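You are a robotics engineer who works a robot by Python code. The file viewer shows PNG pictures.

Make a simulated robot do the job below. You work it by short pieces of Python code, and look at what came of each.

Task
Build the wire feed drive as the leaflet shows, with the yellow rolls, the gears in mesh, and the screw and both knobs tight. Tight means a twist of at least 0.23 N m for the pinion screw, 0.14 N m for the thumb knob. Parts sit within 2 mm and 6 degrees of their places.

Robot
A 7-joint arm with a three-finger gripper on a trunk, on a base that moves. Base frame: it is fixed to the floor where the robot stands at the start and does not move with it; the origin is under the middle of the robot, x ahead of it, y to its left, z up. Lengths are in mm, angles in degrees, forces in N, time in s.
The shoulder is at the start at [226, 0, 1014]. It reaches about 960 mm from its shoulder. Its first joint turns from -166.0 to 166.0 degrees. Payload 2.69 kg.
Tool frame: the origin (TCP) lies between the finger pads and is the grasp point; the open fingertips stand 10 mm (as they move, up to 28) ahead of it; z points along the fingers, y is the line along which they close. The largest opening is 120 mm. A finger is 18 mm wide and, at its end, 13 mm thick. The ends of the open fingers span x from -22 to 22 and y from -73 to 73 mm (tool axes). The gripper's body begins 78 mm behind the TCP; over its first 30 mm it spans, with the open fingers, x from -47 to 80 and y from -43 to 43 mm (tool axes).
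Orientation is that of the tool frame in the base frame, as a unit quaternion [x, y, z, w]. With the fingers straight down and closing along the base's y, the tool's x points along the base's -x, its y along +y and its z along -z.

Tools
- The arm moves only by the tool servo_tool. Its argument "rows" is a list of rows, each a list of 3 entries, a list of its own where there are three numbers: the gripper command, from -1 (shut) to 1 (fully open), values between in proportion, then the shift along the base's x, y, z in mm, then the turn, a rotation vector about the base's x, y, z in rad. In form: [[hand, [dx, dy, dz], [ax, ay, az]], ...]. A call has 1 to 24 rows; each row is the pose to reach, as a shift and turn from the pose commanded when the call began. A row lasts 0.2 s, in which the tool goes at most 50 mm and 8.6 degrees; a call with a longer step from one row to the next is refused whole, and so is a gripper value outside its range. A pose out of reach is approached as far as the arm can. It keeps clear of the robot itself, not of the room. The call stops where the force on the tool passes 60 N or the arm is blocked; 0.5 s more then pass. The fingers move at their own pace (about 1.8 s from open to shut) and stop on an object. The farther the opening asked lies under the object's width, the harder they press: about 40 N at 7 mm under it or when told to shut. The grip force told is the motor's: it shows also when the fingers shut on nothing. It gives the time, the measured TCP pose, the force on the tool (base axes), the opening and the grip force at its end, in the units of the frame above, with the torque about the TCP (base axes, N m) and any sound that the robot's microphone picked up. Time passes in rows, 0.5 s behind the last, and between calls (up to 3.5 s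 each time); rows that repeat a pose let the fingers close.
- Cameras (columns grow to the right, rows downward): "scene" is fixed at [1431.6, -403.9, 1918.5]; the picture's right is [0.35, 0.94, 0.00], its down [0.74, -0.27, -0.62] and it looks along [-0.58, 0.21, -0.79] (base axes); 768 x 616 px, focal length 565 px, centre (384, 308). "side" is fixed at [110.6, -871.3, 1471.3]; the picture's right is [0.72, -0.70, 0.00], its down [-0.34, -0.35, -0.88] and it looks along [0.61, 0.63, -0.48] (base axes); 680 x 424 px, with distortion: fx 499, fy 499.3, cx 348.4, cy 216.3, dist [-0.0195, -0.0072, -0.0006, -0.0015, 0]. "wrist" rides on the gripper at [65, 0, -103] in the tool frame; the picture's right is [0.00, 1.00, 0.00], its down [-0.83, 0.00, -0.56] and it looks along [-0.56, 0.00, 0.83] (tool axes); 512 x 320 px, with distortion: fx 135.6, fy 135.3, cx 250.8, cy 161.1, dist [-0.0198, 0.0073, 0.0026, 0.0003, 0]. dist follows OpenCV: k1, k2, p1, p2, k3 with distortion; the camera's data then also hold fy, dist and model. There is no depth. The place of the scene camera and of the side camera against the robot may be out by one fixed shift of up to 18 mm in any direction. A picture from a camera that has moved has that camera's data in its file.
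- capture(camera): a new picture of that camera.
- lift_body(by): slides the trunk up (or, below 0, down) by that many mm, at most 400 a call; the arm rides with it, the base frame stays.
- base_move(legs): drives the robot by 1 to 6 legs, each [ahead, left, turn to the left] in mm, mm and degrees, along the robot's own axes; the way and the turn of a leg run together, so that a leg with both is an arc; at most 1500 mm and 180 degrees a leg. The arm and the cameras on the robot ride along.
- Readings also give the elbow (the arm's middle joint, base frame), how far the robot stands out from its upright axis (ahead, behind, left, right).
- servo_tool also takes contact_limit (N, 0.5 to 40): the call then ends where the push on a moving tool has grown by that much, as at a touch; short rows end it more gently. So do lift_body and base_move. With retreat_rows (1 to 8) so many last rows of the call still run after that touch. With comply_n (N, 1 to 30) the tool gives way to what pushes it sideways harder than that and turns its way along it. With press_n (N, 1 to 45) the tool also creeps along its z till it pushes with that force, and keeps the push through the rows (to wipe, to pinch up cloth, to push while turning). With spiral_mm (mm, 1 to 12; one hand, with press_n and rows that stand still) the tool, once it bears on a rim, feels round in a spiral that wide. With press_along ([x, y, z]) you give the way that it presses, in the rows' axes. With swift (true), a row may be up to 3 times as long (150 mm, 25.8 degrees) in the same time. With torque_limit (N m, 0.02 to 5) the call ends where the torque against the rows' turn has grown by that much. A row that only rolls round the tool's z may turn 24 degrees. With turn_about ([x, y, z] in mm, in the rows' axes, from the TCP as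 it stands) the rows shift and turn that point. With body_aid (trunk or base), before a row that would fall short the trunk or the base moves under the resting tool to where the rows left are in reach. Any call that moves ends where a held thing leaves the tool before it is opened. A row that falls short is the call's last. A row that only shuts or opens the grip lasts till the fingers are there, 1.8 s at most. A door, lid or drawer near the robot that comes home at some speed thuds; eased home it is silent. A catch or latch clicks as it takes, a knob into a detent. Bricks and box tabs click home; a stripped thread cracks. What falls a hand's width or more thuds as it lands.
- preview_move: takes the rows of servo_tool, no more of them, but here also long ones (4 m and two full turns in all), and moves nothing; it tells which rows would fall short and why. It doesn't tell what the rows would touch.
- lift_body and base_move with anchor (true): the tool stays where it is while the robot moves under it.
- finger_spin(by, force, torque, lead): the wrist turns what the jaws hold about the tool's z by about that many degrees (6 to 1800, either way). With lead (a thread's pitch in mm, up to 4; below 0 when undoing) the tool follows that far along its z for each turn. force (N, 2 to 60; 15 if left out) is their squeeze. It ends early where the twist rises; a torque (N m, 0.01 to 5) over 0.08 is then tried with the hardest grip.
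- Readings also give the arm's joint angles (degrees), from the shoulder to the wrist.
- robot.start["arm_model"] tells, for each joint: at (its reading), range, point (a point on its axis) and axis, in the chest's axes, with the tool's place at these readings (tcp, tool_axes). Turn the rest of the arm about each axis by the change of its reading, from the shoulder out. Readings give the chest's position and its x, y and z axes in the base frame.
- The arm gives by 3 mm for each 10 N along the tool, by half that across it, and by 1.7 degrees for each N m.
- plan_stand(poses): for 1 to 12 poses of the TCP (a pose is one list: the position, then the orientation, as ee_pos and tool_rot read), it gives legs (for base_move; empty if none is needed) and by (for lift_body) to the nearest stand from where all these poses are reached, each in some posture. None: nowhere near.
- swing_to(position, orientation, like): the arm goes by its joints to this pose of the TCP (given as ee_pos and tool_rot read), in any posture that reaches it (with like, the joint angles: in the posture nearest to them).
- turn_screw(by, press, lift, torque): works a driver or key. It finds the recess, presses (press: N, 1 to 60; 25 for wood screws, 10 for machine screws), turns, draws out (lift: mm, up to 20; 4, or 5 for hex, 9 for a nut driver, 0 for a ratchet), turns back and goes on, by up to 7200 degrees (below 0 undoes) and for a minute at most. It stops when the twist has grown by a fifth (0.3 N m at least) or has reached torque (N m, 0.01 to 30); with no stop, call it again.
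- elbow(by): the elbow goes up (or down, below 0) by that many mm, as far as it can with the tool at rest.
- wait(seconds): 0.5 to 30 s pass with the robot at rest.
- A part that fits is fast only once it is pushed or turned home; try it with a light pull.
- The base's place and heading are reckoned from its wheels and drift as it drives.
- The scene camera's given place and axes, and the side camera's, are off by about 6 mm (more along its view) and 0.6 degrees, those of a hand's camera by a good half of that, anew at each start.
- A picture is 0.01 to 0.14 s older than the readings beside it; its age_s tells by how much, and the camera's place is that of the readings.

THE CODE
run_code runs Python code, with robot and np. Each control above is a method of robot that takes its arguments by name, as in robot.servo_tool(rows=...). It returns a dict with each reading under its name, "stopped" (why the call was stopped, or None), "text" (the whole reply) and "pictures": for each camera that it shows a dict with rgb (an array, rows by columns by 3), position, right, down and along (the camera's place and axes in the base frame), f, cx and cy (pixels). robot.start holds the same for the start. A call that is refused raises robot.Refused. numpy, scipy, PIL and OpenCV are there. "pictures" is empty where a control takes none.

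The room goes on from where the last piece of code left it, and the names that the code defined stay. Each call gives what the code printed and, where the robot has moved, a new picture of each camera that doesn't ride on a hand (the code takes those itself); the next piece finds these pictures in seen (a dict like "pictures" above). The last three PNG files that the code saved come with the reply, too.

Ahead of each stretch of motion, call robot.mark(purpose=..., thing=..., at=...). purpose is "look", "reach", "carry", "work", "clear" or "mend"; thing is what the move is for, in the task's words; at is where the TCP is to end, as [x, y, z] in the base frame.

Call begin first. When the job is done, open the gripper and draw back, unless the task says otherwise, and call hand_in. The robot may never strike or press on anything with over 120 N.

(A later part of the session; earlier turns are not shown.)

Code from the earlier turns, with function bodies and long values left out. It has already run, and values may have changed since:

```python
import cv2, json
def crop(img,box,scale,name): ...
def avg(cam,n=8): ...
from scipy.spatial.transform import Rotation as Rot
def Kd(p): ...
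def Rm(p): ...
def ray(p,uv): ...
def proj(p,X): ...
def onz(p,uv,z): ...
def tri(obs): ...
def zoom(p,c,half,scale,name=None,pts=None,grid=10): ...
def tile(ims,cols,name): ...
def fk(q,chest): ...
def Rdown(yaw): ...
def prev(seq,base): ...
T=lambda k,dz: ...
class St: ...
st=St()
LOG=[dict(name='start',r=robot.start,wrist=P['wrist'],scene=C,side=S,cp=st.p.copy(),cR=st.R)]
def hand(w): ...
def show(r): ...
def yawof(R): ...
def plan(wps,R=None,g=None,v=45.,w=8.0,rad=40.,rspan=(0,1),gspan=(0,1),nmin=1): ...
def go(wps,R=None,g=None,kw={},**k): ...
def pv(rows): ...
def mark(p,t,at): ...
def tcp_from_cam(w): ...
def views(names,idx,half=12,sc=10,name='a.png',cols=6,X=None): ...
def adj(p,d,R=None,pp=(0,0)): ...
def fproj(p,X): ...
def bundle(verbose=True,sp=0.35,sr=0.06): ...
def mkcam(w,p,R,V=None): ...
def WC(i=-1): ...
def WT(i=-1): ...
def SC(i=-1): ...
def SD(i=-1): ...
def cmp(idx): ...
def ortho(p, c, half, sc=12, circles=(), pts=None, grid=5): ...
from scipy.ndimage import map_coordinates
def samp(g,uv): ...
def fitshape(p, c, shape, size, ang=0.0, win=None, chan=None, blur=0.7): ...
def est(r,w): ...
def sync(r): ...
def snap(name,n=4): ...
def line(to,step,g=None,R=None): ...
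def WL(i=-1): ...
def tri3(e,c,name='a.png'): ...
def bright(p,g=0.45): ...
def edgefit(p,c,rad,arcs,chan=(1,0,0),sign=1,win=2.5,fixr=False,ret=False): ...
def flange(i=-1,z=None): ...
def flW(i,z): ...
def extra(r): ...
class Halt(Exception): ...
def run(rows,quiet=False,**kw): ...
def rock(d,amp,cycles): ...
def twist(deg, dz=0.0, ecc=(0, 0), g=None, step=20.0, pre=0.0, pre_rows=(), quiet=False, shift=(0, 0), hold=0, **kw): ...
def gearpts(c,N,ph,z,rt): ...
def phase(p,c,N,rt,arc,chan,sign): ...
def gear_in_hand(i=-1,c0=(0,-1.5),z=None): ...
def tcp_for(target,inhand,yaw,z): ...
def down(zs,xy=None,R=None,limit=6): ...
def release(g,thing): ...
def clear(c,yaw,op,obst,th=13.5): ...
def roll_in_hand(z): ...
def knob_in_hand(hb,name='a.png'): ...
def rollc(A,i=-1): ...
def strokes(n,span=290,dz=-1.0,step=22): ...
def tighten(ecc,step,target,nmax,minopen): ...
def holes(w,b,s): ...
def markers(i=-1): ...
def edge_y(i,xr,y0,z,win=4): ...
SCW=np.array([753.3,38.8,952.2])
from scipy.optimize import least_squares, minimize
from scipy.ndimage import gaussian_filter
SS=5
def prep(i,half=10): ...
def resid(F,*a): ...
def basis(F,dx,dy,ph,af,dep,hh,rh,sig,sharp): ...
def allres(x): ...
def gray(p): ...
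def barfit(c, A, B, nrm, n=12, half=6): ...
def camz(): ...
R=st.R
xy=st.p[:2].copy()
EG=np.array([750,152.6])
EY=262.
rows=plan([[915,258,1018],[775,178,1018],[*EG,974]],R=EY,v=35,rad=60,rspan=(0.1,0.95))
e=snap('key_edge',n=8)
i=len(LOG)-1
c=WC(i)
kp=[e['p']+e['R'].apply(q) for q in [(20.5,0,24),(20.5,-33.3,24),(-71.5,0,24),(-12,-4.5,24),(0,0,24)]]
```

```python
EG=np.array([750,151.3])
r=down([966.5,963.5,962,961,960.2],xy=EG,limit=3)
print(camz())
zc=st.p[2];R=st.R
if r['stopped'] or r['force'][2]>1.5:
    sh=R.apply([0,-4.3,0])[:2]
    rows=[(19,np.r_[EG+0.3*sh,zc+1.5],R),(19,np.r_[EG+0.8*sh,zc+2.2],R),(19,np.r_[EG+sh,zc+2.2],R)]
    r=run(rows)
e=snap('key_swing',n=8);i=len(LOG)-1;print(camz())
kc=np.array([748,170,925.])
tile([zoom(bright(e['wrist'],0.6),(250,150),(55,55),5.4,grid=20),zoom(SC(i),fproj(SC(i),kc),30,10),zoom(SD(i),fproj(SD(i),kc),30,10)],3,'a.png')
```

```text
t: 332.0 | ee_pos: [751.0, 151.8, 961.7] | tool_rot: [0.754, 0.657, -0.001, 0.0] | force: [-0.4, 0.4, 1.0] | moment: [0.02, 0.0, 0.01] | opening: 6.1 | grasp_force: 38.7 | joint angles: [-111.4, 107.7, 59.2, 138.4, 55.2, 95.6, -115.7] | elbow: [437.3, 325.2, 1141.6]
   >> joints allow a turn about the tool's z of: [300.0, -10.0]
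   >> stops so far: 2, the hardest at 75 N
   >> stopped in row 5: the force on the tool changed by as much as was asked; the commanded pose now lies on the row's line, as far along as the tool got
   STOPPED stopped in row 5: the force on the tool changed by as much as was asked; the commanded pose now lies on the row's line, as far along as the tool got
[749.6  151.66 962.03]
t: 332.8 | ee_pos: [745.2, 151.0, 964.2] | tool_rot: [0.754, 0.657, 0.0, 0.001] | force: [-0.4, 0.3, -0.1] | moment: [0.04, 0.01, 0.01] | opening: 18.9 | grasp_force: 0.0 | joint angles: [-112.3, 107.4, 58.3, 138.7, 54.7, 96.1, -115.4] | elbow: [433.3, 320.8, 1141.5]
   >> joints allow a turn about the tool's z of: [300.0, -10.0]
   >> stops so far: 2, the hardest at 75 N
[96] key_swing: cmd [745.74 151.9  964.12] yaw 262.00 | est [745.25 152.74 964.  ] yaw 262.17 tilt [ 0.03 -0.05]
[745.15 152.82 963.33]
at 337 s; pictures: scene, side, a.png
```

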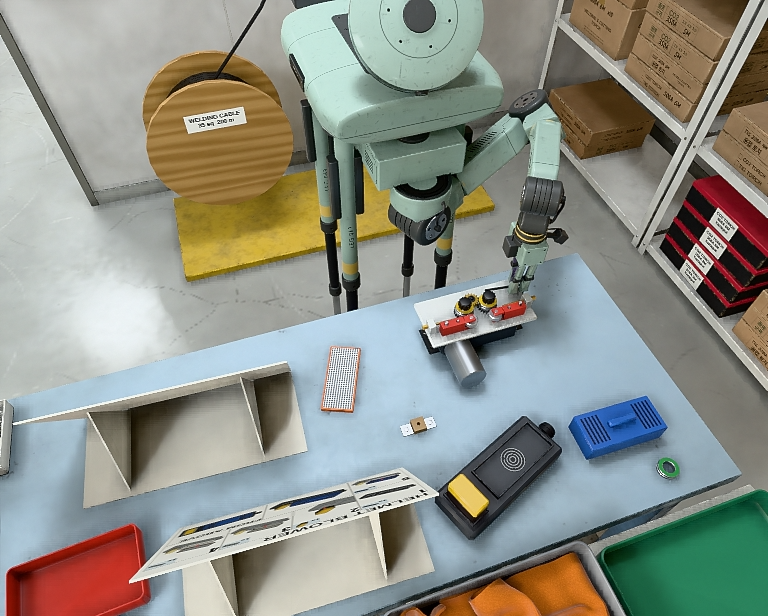

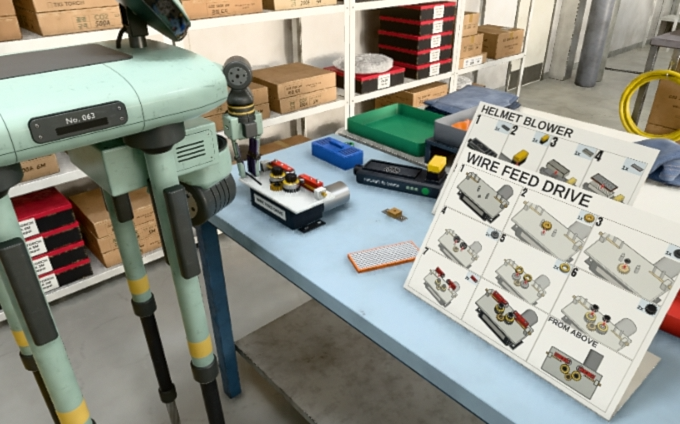

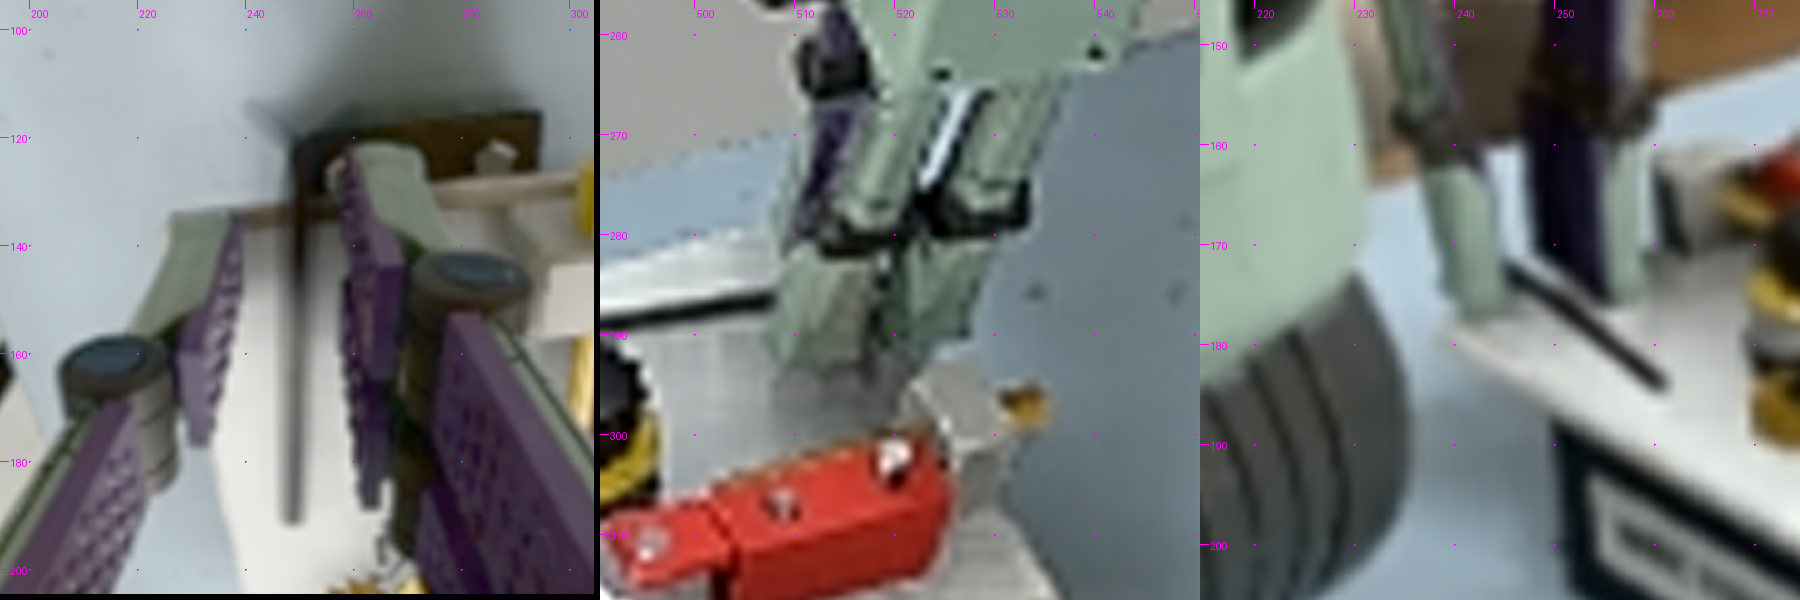

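```python
ims=[]
for k in range(8):
    p=robot.capture(camera='wrist')['pictures']['wrist'];ims.append(zoom(bright(p,0.55),(250,150),(22,50),5,grid=20))
tile(ims,8,'a.png')
```

```text
at 337 s; pictures: a.png
```

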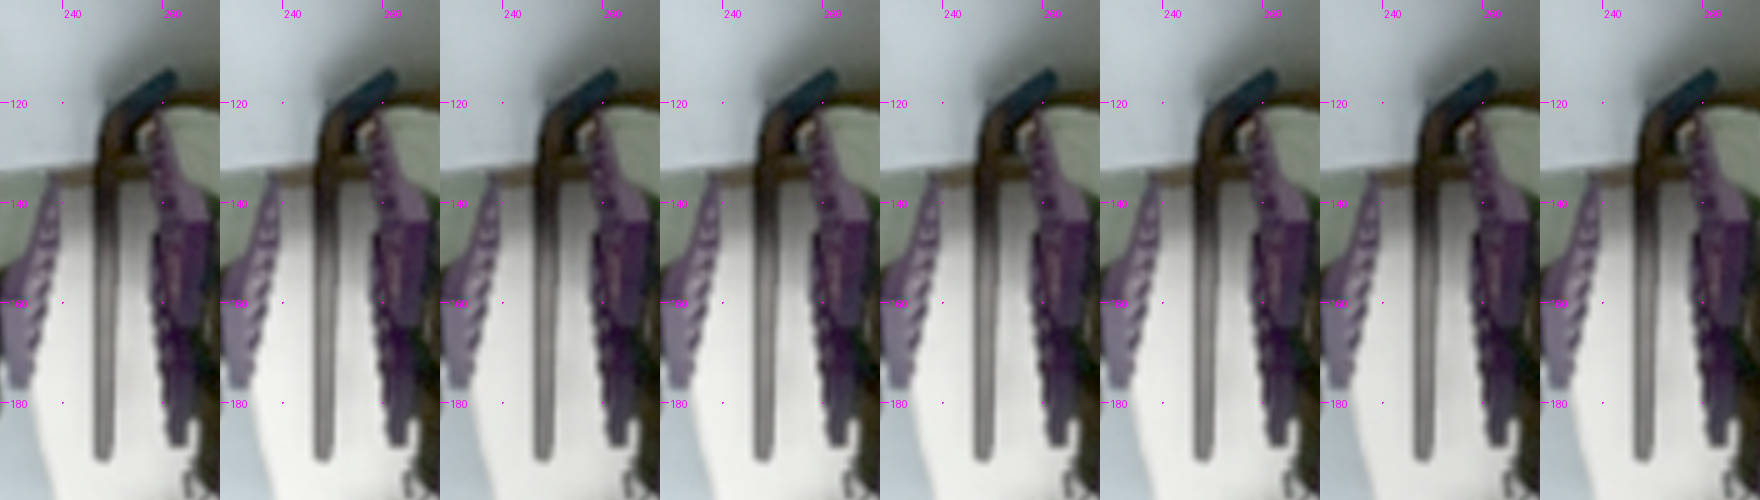

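```python
mark('reach','hex key',[*st.p[:2],961.5])
R=st.R;xy=st.p[:2].copy()
r=run([(13,np.r_[xy,962.3],R),(13,np.r_[xy,960.8],R),(13,np.r_[xy,960.2],R)])
ims=[];PS=[]
for k in range(16):
    cr=robot.capture(camera='wrist');p=cr['pictures']['wrist'];PS.append(p);ims.append(zoom(bright(p,0.55),(250,150),(22,50),5,grid=20))
tile(ims,8,'a.png');print(camz(),cr.keys())
```

```text
t: 338.0 | ee_pos: [745.2, 152.0, 962.5] | tool_rot: [0.754, 0.657, 0.0, 0.0] | force: [-0.4, -0.7, 8.9] | moment: [-0.02, -0.02, 0.1] | opening: 12.6 | grasp_force: 0.1 | joint angles: [-112.2, 107.4, 58.6, 138.9, 54.9, 95.9, -115.6] | elbow: [429.0, 322.2, 1140.6]
   >> joints allow a turn about the tool's z of: [300.0, -10.0]
   >> stops so far: 2, the hardest at 75 N
[745.13 152.63 963.2 ] dict_keys(['stopped', 'text', 'taken', 'pictures'])
at 339 s; pictures: scene, side, a.png
```

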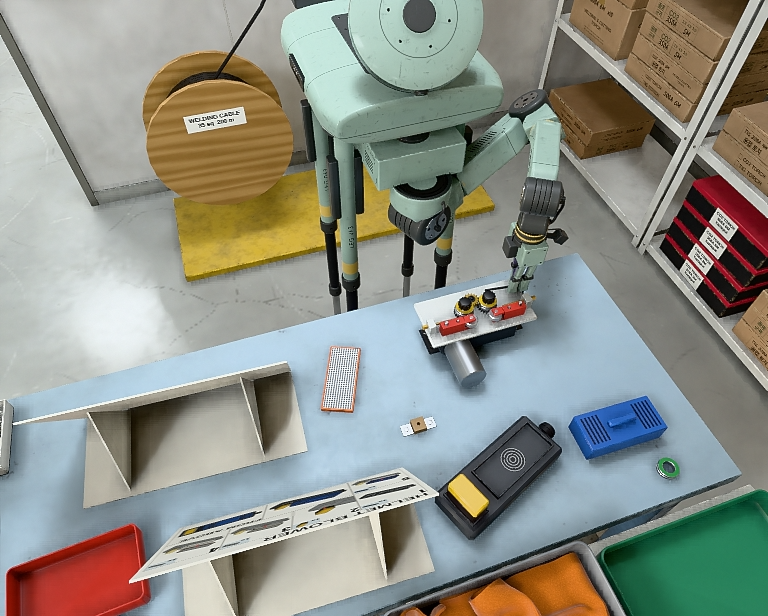

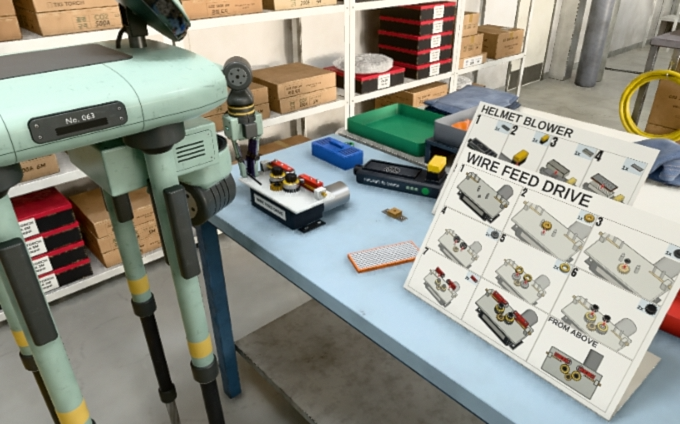

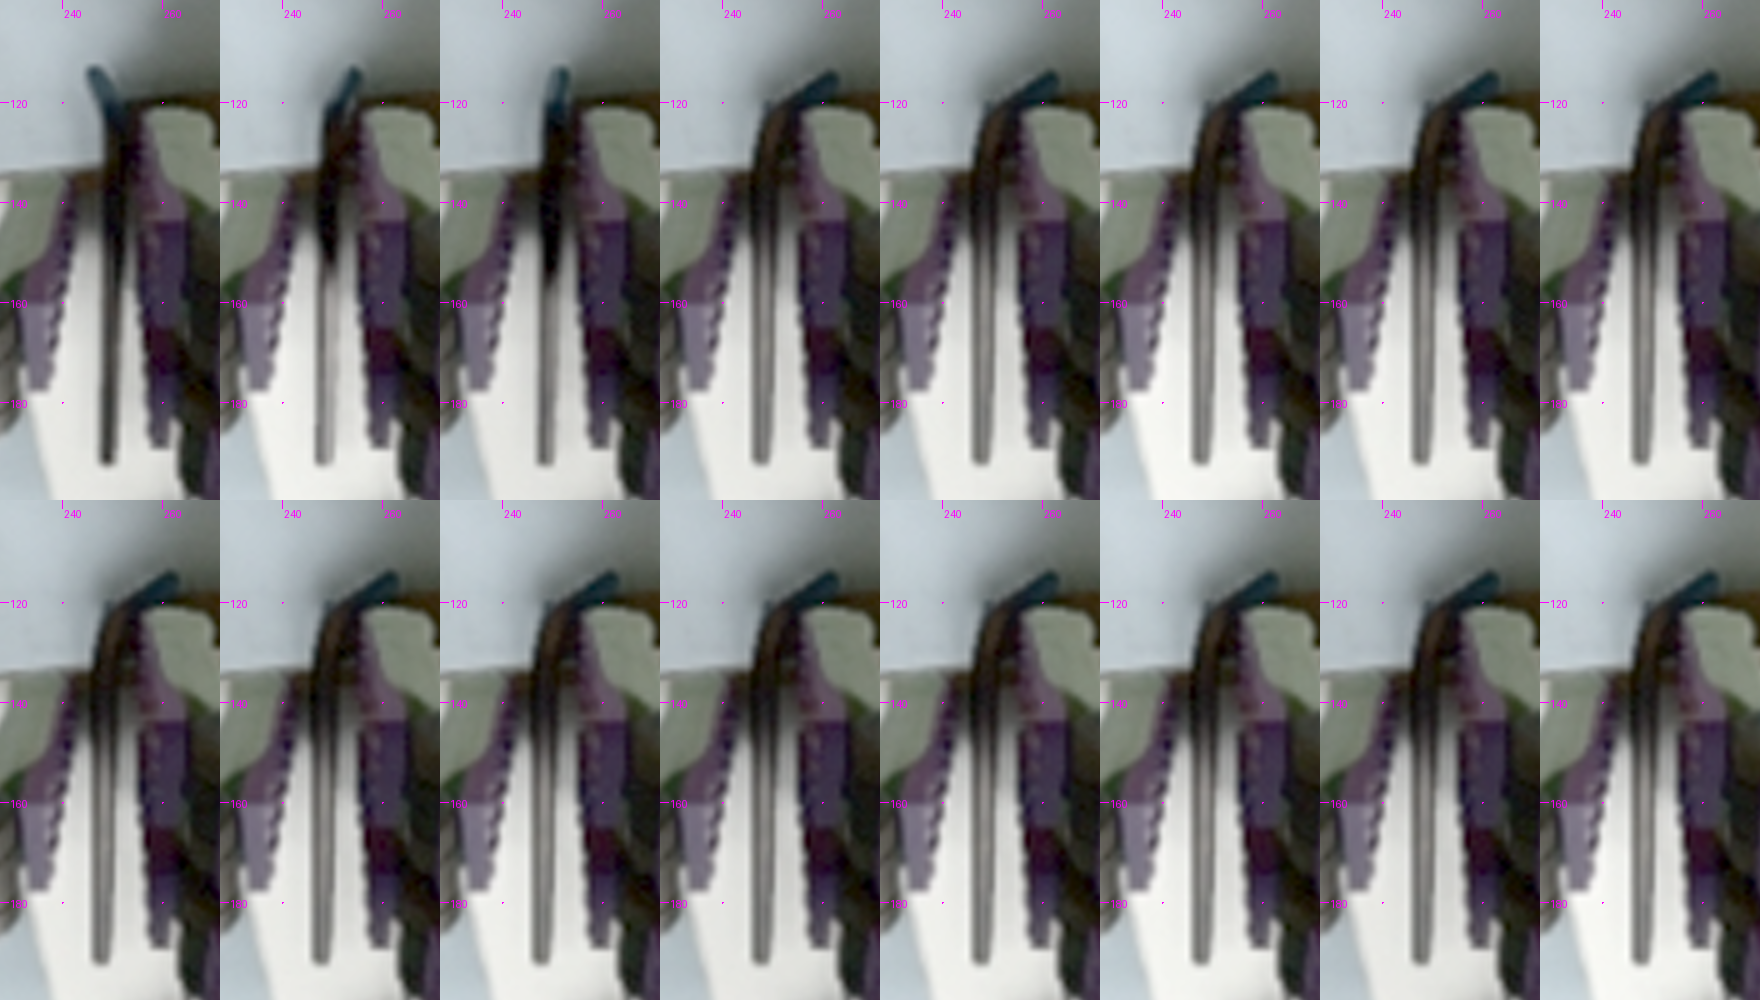

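```python
R=st.R;xy=st.p[:2].copy();ty=R.apply([0,1,0])[:2]
r=run([(13,np.r_[xy+0.5*ty,962.6],R)]+[(9.5,np.r_[xy+d*ty,963.3],R) for d in [1.0,1.6,2.2,2.7,3.2,3.6]])
ims=[];PS=[]
for k in range(8):
    cr=robot.capture(camera='wrist');p=cr['pictures']['wrist'];PS.append(p);ims.append(zoom(bright(p,0.55),(250,150),(22,50),5,grid=20))
tile(ims,8,'a.png');print(camz())
```

```text
t: 340.5 | ee_pos: [749.2, 150.1, 963.9] | tool_rot: [0.754, 0.657, 0.0, 0.001] | force: [0.0, -1.0, 0.5] | moment: [-0.03, -0.01, 0.01] | opening: 7.4 | grasp_force: 0.1 | joint angles: [-111.7, 107.7, 58.6, 138.5, 54.8, 95.7, -115.8] | elbow: [436.4, 323.2, 1142.7]
   >> joints allow a turn about the tool's z of: [300.0, -10.0]
   >> stops so far: 2, the hardest at 75 N
[748.35 150.24 963.83]
at 341 s; pictures: scene, side, a.png
```

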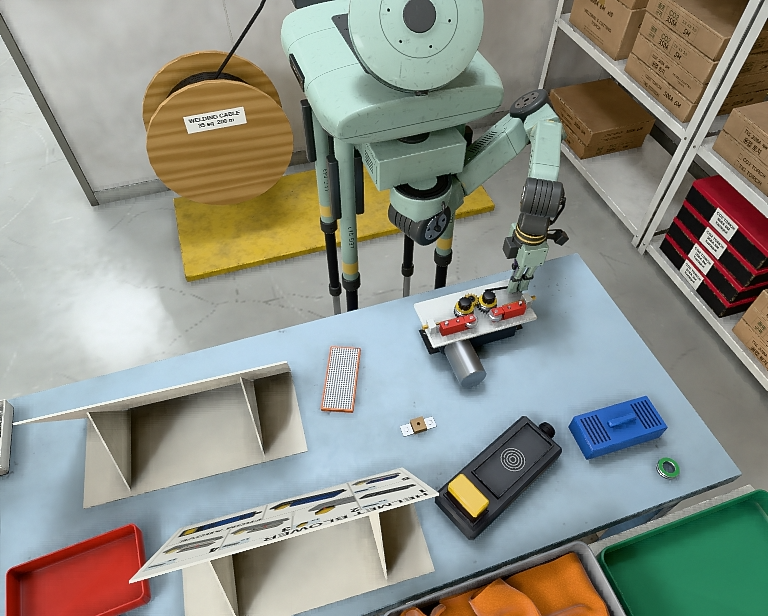

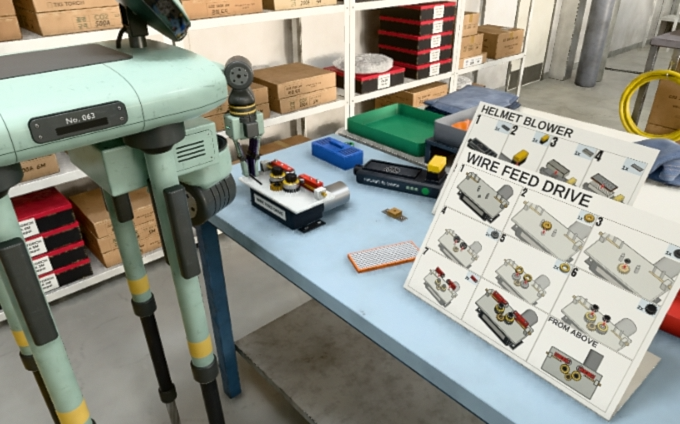

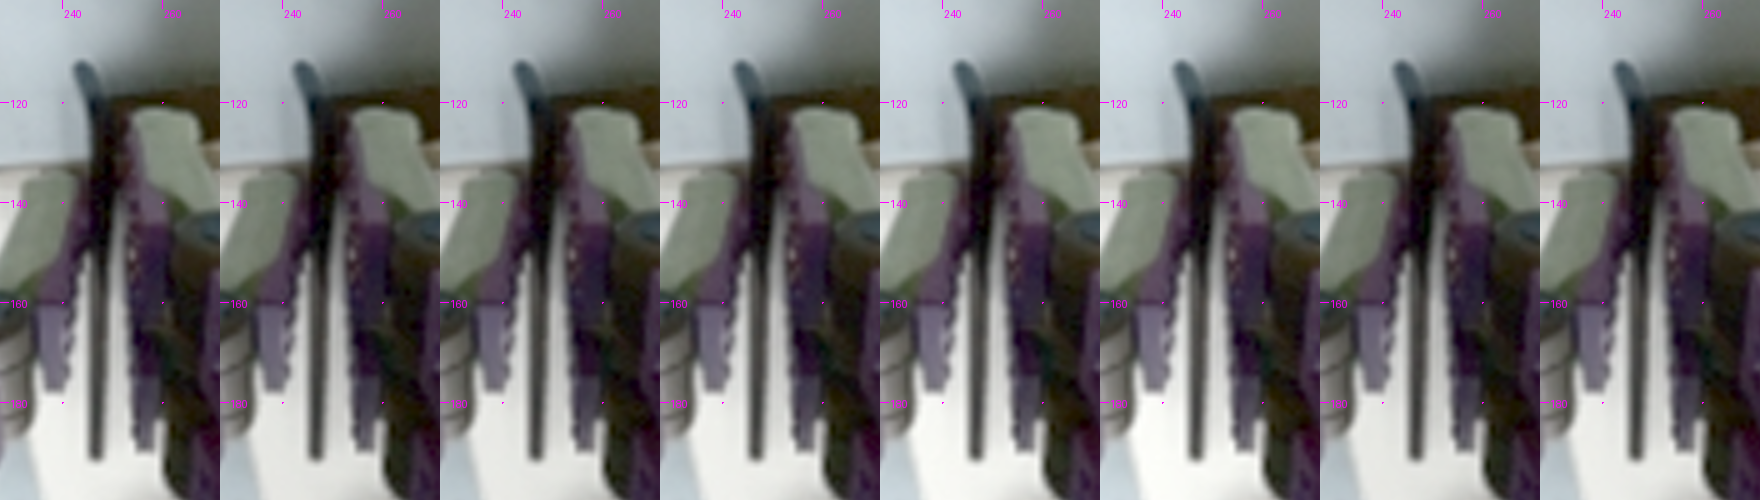

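```python
R=st.R;xy=st.p[:2].copy();tx=R.apply([1,0,0])[:2]
rows=[(9.5,np.r_[xy+d*ty+a*tx,z],R) for d,a,z in [(-0.4,0,963.3),(-0.8,0.2,963.1),(-1.2,0.8,962.5),(-1.4,1.2,961.2),(-1.4,1.2,959.8),(-1.4,1.2,959.4)]]
rows+=[(0,rows[-1][1]-[0,0,dz],R) for dz in (0.1,0.2,0.3)]
r=run(rows)
e=snap('key_regrip',n=8);print(camz())
tile([zoom(bright(e['wrist'],0.55),(250,150),(50,50),8,grid=20)],1,'a.png')
```

```text
t: 342.9 | ee_pos: [746.9, 151.3, 961.7] | tool_rot: [0.754, 0.657, 0.0, 0.001] | force: [-2.2, 0.4, 8.7] | moment: [0.03, 0.03, 0.01] | opening: 5.4 | grasp_force: 38.4 | joint angles: [-112.0, 107.4, 58.9, 138.8, 55.1, 95.7, -115.6] | elbow: [434.7, 325.0, 1140.9]
   >> joints allow a turn about the tool's z of: [300.0, -10.0]
   >> stops so far: 2, the hardest at 75 N
[97] key_regrip: cmd [748.09 152.78 959.1 ] yaw 262.00 | est [746.28 152.41 962.18] yaw 262.12 tilt [ 0.02 -0.07]
[745.2  152.   962.96]
at 343 s; pictures: scene, side, a.png
```

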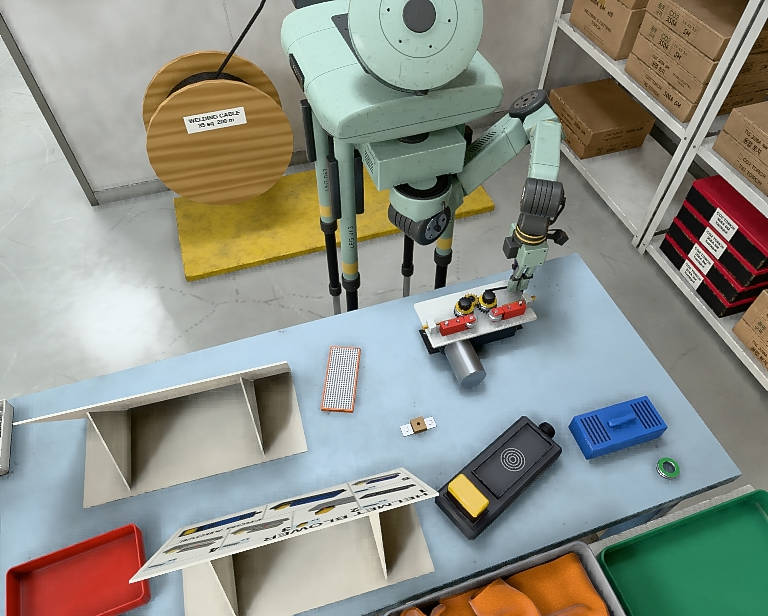

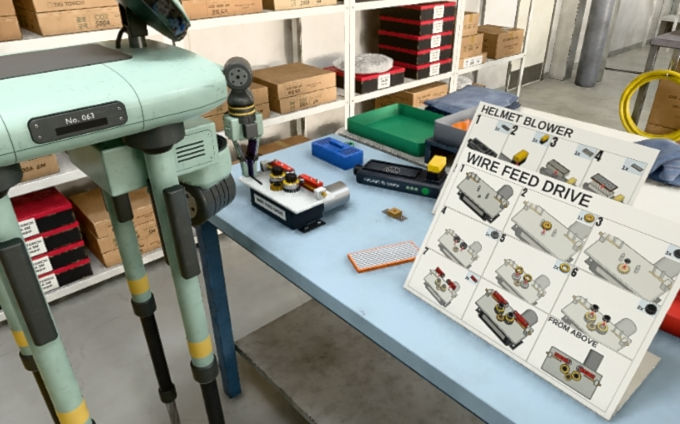

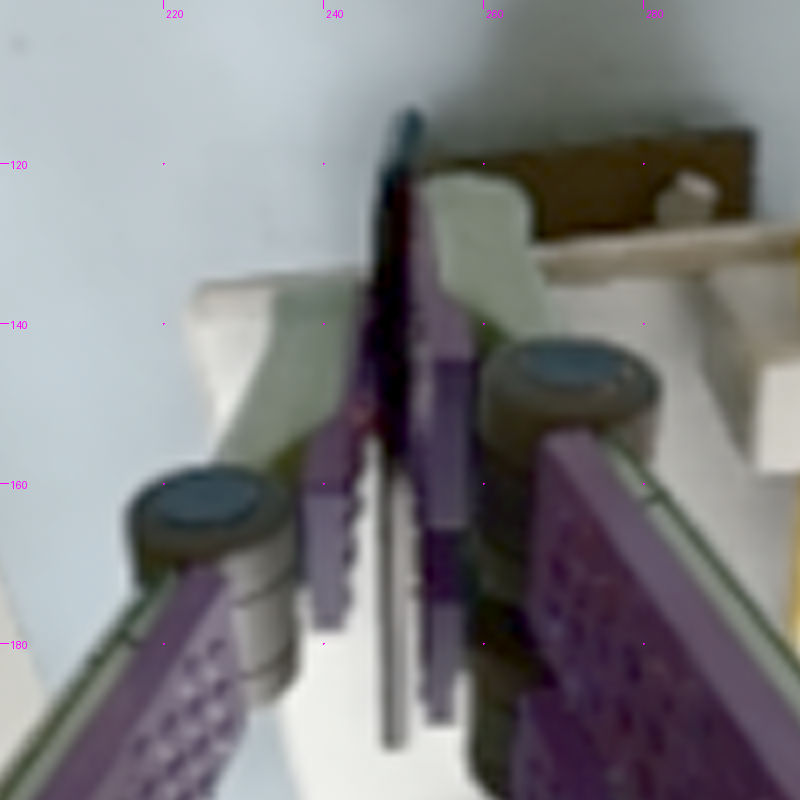

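```python
mark('carry','hex key',[751.3,18.3,1007])
rows=[(0,st.p+[-0.5,0,3],st.R),(0,st.p+[-1,0,8],st.R)]
p_,R_=st.p.copy(),st.R;st.p=rows[-1][1].copy()
rows+=plan([[746,153,1046],[750,20,1046],[751.3,18.3,1032]],R=270,v=28,rad=38,rspan=(0.3,1));st.p=p_
r=run(rows)
e=snap('key_over',n=16);i=len(LOG)-1;print(camz())
tile([zoom(bright(e['wrist'],0.7),(250,120),(30,30),10,grid=10),zoom(SC(i),fproj(SC(i),SCW+[0,0,25]),30,10),zoom(SD(i),fproj(SD(i),SCW+[0,0,25]),30,10)],3,'a.png')
```

```text
t: 345.7 | ee_pos: [749.8, 18.0, 1030.5] | tool_rot: [0.706, 0.709, 0.0, -0.003] | force: [0.1, 0.5, -0.5] | moment: [0.03, -0.01, 0.0] | opening: 5.4 | grasp_force: 38.6 | joint angles: [-86.7, 112.5, 44.5, 136.4, 41.1, 100.5, -154.1] | elbow: [575.5, 321.0, 1175.9]
   >> joints allow a turn about the tool's z of: [340.0, 0.0]
   >> stops so far: 2, the hardest at 75 N
[98] key_over: cmd [ 751.3   18.3 1032. ] yaw 270.00 | est [ 750.04   18.32 1030.78] yaw 270.29 tilt [-0.23  0.24]
[ 749.89   16.74 1030.53]
at 346 s; pictures: scene, side, a.png
```

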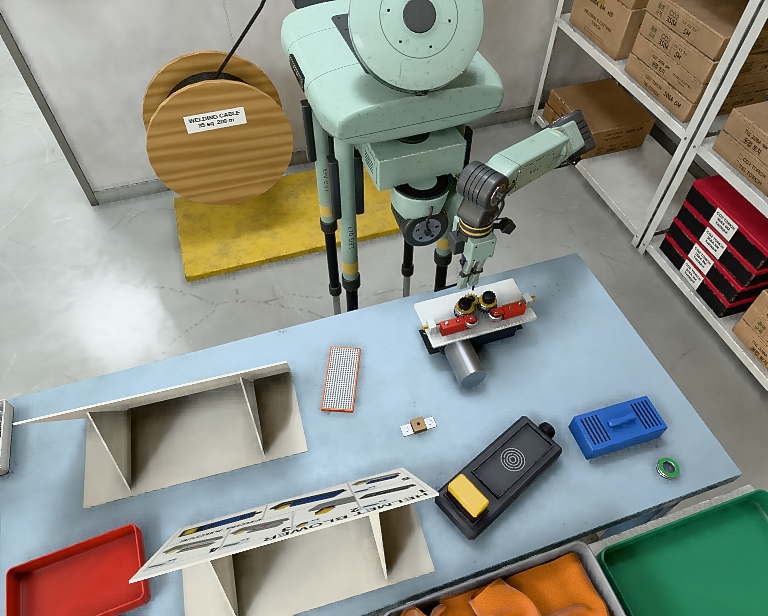

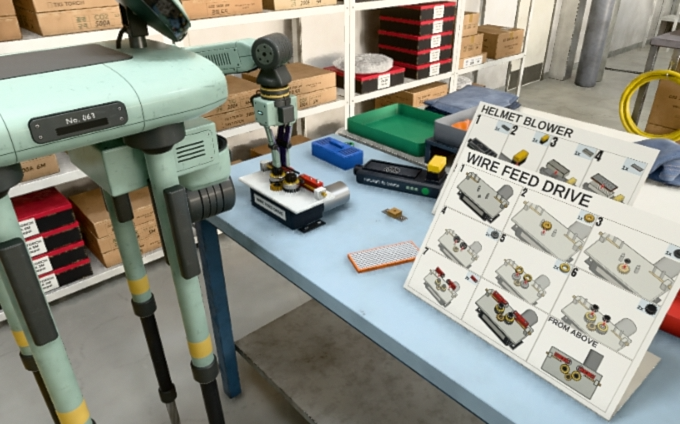

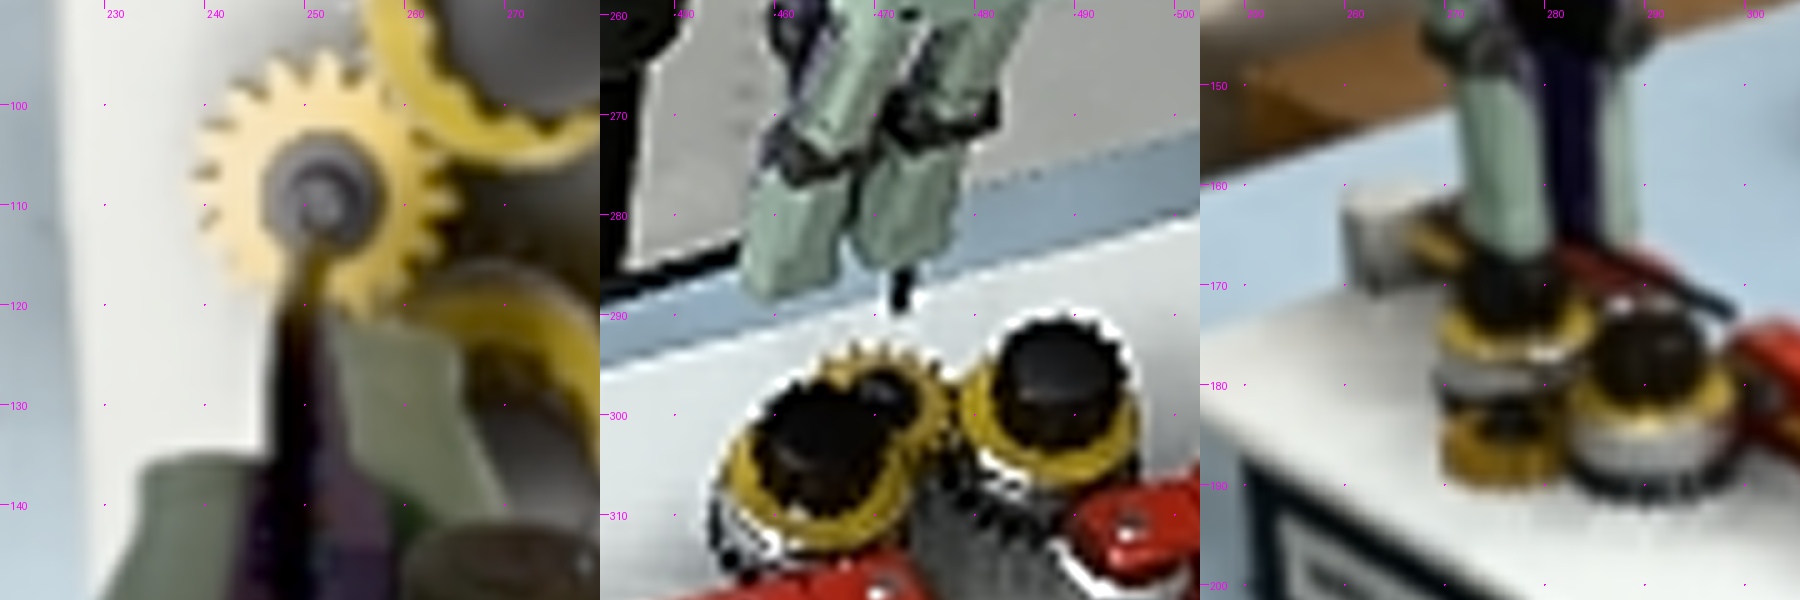

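```python
from scipy.spatial import ConvexHull
def sdpoly(U,V,pts):
    h=ConvexHull(pts);eq=h.equations
    return (U[...,None]*eq[:,0]+V[...,None]*eq[:,1]+eq[:,2]).max(-1)
def blurdown(a,sig=0.59,sharp=1.0):
    b=cv2.GaussianBlur(a,(31,31),sig*SS,borderType=cv2.BORDER_REPLICATE)[SS//2::SS,SS//2::SS]
    return b+sharp*(b-cv2.GaussianBlur(b,(0,0),1.0,borderType=cv2.BORDER_REPLICATE))
def win(u0,u1,v0,v1):
    a=lambda lo,hi:lo+(np.arange((hi-lo+1)*SS)+.5)/SS-.5
    return np.meshgrid(a(u0,u1),a(v0,v1))
def tipfit(p,ct,x0=(20.5,2.),ZL=24.0,LS=33.5,vmax=118):
    u0,u1,v0,v1=238,262,106,124;U,V=win(u0,u1,v0,v1);g=gray(p)[v0:v1+1,u0:u1+1];Uc,Vc=U[SS//2::SS,SS//2::SS],V[SS//2::SS,SS//2::SS]
    uc=fproj(ct,np.array([x0[0],x0[1],ZL+LS]))
    m=(Vc<=vmax)&(Vc>=110)&(abs(Uc-uc[0])<=5.5)
    def f(x):
        th=np.arcsin(x[1]/LS);Rr=Rot.from_euler('x',-th);a=np.radians(60*np.arange(6))
        P=np.vstack([Rr.apply(np.c_[2.887*np.cos(a),2.887*np.sin(a),np.full(6,l)]) for l in (0,LS)])+[x[0],0,ZL]
        al=blurdown(np.clip(.5-(sdpoly(U,V,fproj(ct,P))-x[2])/0.25,0,1),x[3])
        du=(Uc-uc[0])/3;dv=(Vc-116)/3
        B=np.stack([1-al,(1-al)*du,(1-al)*dv,al,al*dv],-1)[m];co=np.linalg.lstsq(B,g[m],rcond=None)[0]
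        return np.r_[B@co-g[m],x[2]*20]
    s=least_squares(f,[*x0,0,0.6]);return s.x,np.sqrt(np.mean(s.fun**2))
print('tip 97',tipfit(LOG[97]['wrist'],WT(97)))
pa=dict(PS[0]);pa['rgb']=np.mean([p['rgb'] for p in PS],0).astype(np.uint8)
print('tip hanging',tipfit(pa,WT(97),x0=(21.5,-5),ZL=25.9))
def flangefit(i,z=946.3,x0=None,draw=False):
    c=WC(i);e=LOG[i];rgb=c['rgb'].astype(float);g=rgb[...,0]*.5+rgb[...,1]*.5
    ax=np.degrees(np.arctan2(*e['R'].apply([1,0,0])[1::-1]))
    A=np.radians(ax+np.arange(-140,141,7));N=np.c_[np.cos(A),np.sin(A)];cc=np.array(SCW[:2] if x0 is None else x0,float)
    for it in range(3):
        t=np.arange(6.5,11.5,0.05);P=cc+t[None,:,None]*N[:,None,:]
        uv=fproj(c,np.concatenate([P,np.full(P.shape[:2]+(1,),z)],-1));v=map_coordinates(g,[uv[...,1],uv[...,0]],order=3)
        d=np.gradient(gaussian_filter(v,(0,8)),axis=1);rr=t[d.argmax(1)];Q=cc+rr[:,None]*N
        s=least_squares(lambda x:np.linalg.norm(Q-x[:2],axis=1)-x[2],[*cc,8.7],loss='soft_l1',f_scale=0.2);cc=s.x[:2]
    return s.x,np.sqrt(np.mean(s.fun**2))
for i in [98,72,73,74,56,81,88]: print(i,flangefit(i))
T=np.array([20.5,2,57.5])
tile([zoom(bright(LOG[k]['wrist'],0.7),(250,118),(14,14),20,grid=5) for k in (97,98)]+[zoom(bright(LOG[k]['wrist'],0.7),(250,185),(14,14),20,grid=5) for k in (97,98)],2,'a.png')
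```

```text
tip 97 (array([19.75,  2.68, -0.28,  1.08]), np.float64(6.090338113618702))
tip hanging (array([21.69, -6.08, -0.44,  0.72]), np.float64(6.481551666956108))
98 (array([752.85,  39.08,   8.65]), np.float64(0.13220629611432508))
72 (array([752.57,  38.86,   8.75]), np.float64(0.19876624215285818))
73 (array([753.49,  39.13,   8.66]), np.float64(0.1319814517330924))
74 (array([752.98,  39.26,   8.83]), np.float64(0.07919754845350936))
56 (array([753.  ,  39.04,   8.8 ]), np.float64(0.0838341055189294))
81 (array([754.05,  38.66,   8.93]), np.float64(0.11488303226721057))
88 (array([754.13,  39.1 ,   8.53]), np.float64(0.19337530247855936))
at 346 s; pictures: a.png
```

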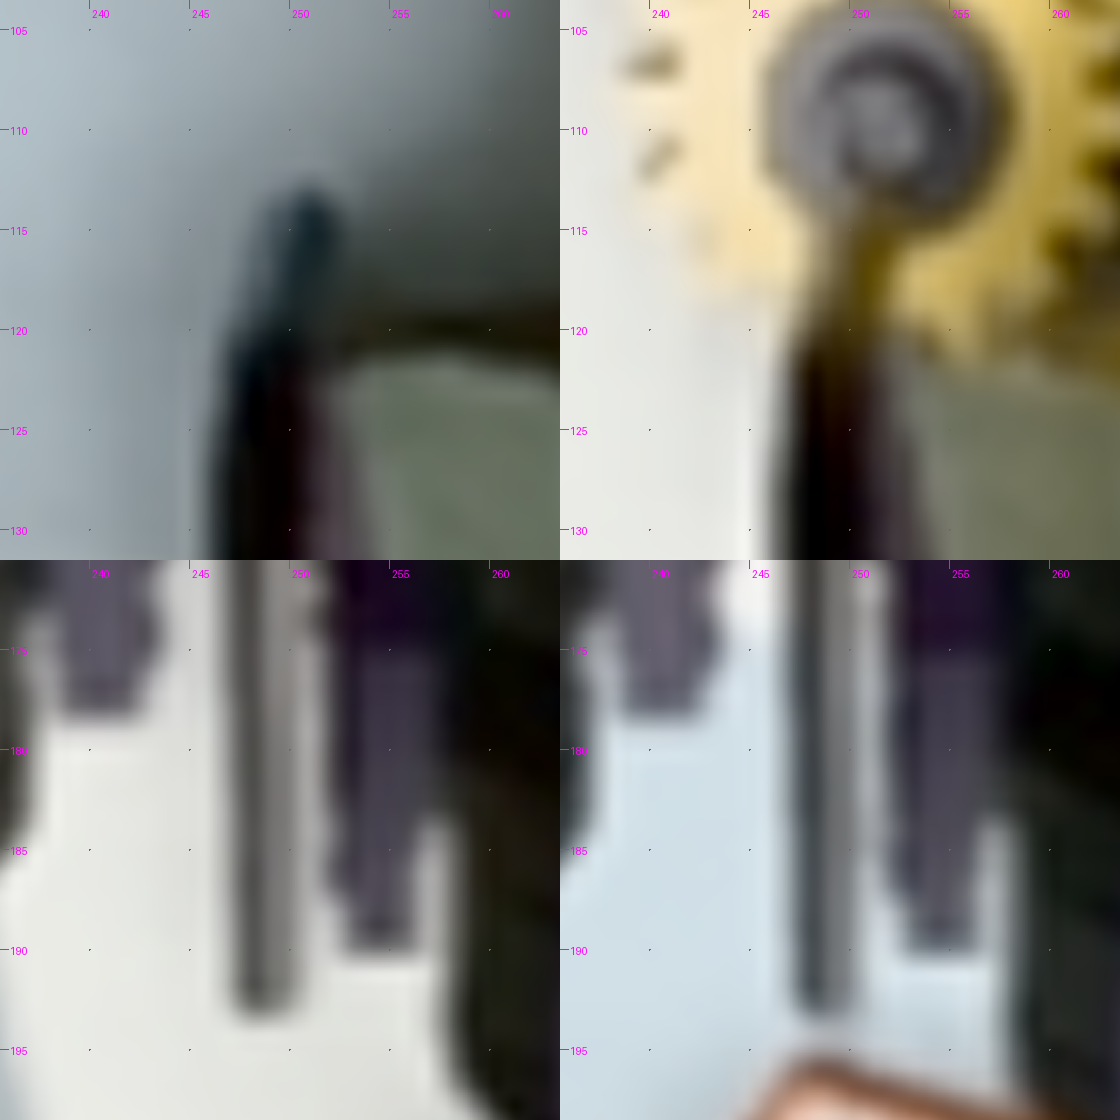

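```python
def tipfit(p,ct,x0=(20.5,2.),ZL=24.0,LS=33.5,vmax=118,vmin=110,ch=None):
    u0,u1,v0,v1=238,262,106,124;U,V=win(u0,u1,v0,v1);g=(gray(p) if ch is None else p['rgb'][...,ch].astype(float))[v0:v1+1,u0:u1+1];Uc,Vc=U[SS//2::SS,SS//2::SS],V[SS//2::SS,SS//2::SS]
    uc=fproj(ct,np.array([x0[0],x0[1],ZL+LS]))
    m=(Vc<=vmax)&(Vc>=vmin)&(abs(Uc-uc[0])<=5.5)
    def f(x):
        th=np.arcsin(x[1]/LS);Rr=Rot.from_euler('x',-th);als=[]
        for a in (np.radians([0,60,120,180]),np.radians([0,-60,-120,180])):
            P=np.vstack([Rr.apply(np.c_[2.887*np.cos(a),2.887*np.sin(a),np.full(4,l)]) for l in (0,LS)])+[x[0],0,ZL]
            als.append(blurdown(np.clip(.5-(sdpoly(U,V,fproj(ct,P)))/0.25,0,1),0.62))
        al=als[0]+als[1];du=(Uc-uc[0])/3;dv=(Vc-116)/3
        B=np.stack([1-al,(1-al)*du,(1-al)*dv,(1-al)*du*du,(1-al)*du*dv,als[0],als[1],als[0]*dv,als[1]*dv],-1)[m];co=np.linalg.lstsq(B,g[m],rcond=None)[0]
        return B@co-g[m]
    s=least_squares(f,[*x0]);return s.x,np.sqrt(np.mean(s.fun**2))
for ch in (0,1,2): print('tip 97',tipfit(LOG[97]['wrist'],WT(97),ch=ch))
print('tip 98',tipfit(LOG[98]['wrist'],WT(98),x0=(19.7,2),vmin=116,vmax=119,ch=0))
tf=tipfit(LOG[97]['wrist'],WT(97),ch=0)[0]
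TIP=np.array([tf[0],tf[1],57.5]);TH=np.arcsin(tf[1]/33.5);print(TIP,np.degrees(TH))
def kpose(tip,yaw):
    R=Rdown(yaw)*Rot.from_euler('x',TH);return np.array(tip,float)-R.apply(TIP),R
def tipof(p,R): return p+R.apply(TIP)
assert abs(tf[0]-19.8)<1 and abs(tf[1]-2.1)<0.8
AIM=np.array([753.0,39.1])
p1,R1=kpose([*AIM,955.5],270)
rv=(R1*st.R.inv()).as_rotvec()
rows=[(0,st.p+(p1-st.p)*s_,Rot.from_rotvec(rv*min(1,s_*1.15))*st.R) for s_ in (0.12,0.35,0.58,0.76,0.88,0.96,1.0)]
r=run(rows)
e=snap('key_close',n=16);i=len(LOG)-1
ff=flangefit(i)[0];tp=tipof(e['p'],e['R']);print('flange',ff,'tip',tp,'err',tp[:2]-ff[:2])
tile([zoom(bright(e['wrist'],0.7),(250,118),(20,20),15,grid=10),zoom(SC(i),fproj(SC(i),SCW+[0,0,15]),20,15),zoom(SD(i),fproj(SD(i),SCW+[0,0,15]),20,15)],3,'a.png')
```

```text
tip 97 (array([19.84,  2.01]), np.float64(3.62521490814237))
tip 97 (array([19.84,  2.04]), np.float64(3.792329101163121))
tip 97 (array([19.83,  2.16]), np.float64(4.0377628334348605))
tip 98 (array([18.65,  1.54]), np.float64(11.182548260823927))
[19.84  2.01 57.5 ] 3.437376458097717
t: 347.2 | ee_pos: [753.5, 20.6, 1011.7] | tool_rot: [0.705, 0.709, -0.019, -0.021] | force: [0.1, 0.9, 0.2] | moment: [0.0, 0.01, 0.03] | opening: 5.4 | grasp_force: 38.3 | joint angles: [-85.8, 112.2, 49.1, 136.9, 42.1, 99.6, -153.4] | elbow: [585.3, 321.2, 1170.8]
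   >> joints allow a turn about the tool's z of: [340.0, 0.0]
   >> stops so far: 2, the hardest at 75 N
[99] key_close: cmd [ 754.44   19.26 1013.02] yaw 270.00 | est [ 753.81   20.86 1012.26] yaw 270.33 tilt [-3.24  0.15]
flange [753.19  39.89   8.72] tip [752.46  40.86 954.8 ] err [-0.73  0.98]
at 347 s; pictures: scene, side, a.png
```

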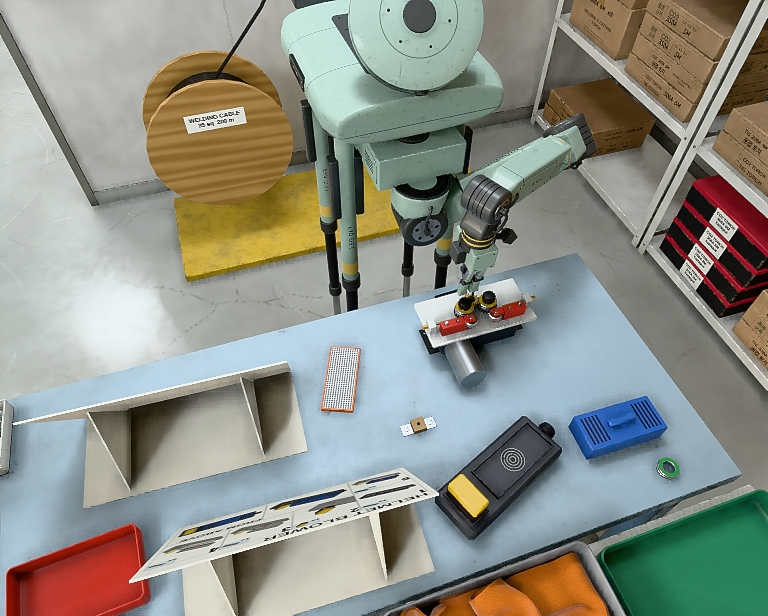

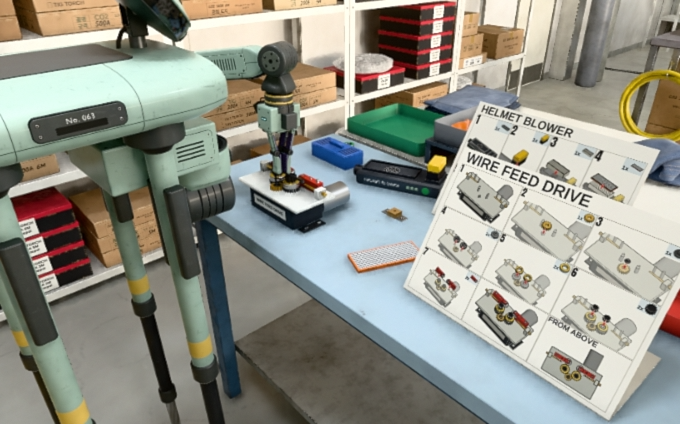

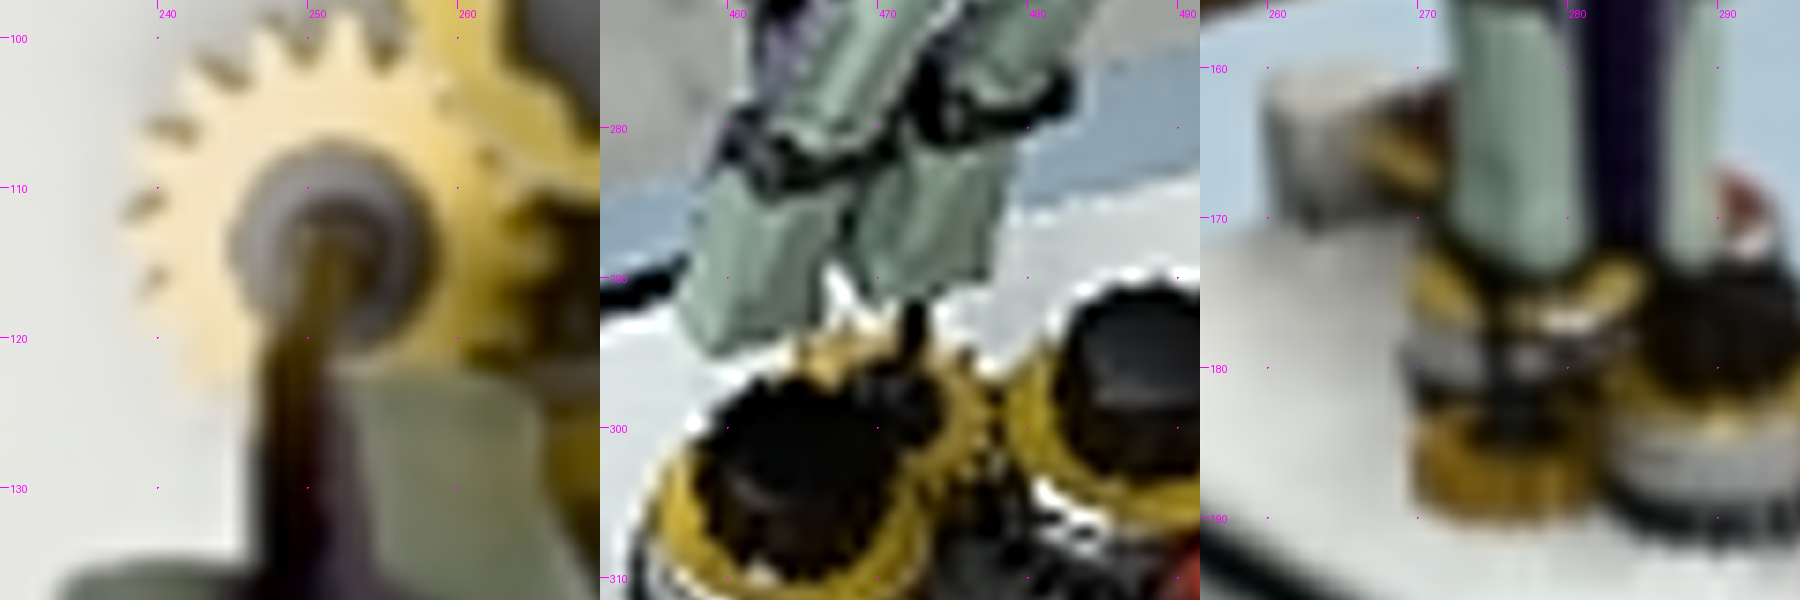

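```python
def xcheck(i,name='a.png'):
    e=LOG[i];ff=flangefit(i)[0];tp=tipof(e['p'],e['R']);ims=[]
    a=np.radians(np.arange(0,360,20));circ=lambda r,z:np.c_[ff[0]+r*np.cos(a),ff[1]+r*np.sin(a),np.full(len(a),z)]
    kx=np.array([e['p']+e['R'].apply([TIP[0],TIP[1]*s_,24+33.5*s_]) for s_ in np.linspace(0.2,1,6)])
    far=e['p']+e['R'].apply([TIP[0]-92,0,24])
    P=np.vstack([circ(5,952.2),circ(8.75,946.3),circ(16.5,945),kx,far])
    for C in (SC,SD):
        c=C(i);ims.append(zoom(bright(c,0.6),fproj(c,SCW+[0,0,8]),14,22,pts=fproj(c,P),grid=5))
    for C in (SC,SD):
        c=C(i);ims.append(zoom(bright(c,0.6),fproj(c,far),14,22,pts=fproj(c,P),grid=5))
    tile(ims,2,name);print('flange',ff,'tip',tp,'err',tp[:2]-ff[:2])
xcheck(99,'a.png');xcheck(98,'b.png')
for k in (94,97,98):
    print(k,'long end',-72+barfit(WT(k),[-72,-0.5,21.6],[-72,0.5,21.6],[1,0,0],n=3)[:,1])
o=barfit(WT(94),[20,-16,24],[20,-29,24],[1,0,0],n=6);print(np.round(np.c_[20+(o[:,1]+o[:,2])/2,o[:,2]-o[:,1]],2).T)
print('short end',-33+barfit(WT(94),[19,-33,21.5],[21,-33,21.5],[0,1,0],n=3)[:,1])
o=barfit(WT(94),[-25,0,24],[-62,0,24],[0,1,0],n=6,half=4);print(np.round((o[:,1]+o[:,2])/2,2))
```

```text
flange [753.19  39.89   8.72] tip [752.46  40.86 954.8 ] err [-0.73  0.98]
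flange [752.85  39.08   8.65] tip [751.72  38.41 973.35] err [-1.14 -0.66]
94 long end [-70.4 -70.5 -70.4]
97 long end [-71.8 -71.8 -71.8]
98 long end [-71.6 -71.7 -71.7]
[[21.05 21.05 21.   21.   21.   20.95]
 [ 5.5   5.5   5.6   5.6   5.6   5.5 ]]
short end [-32.8 -32.7 -32.8]
[ 0.2  -1.65 -1.55 -0.2  -0.2  -0.2 ]
at 347 s; pictures: a.png, b.png
```

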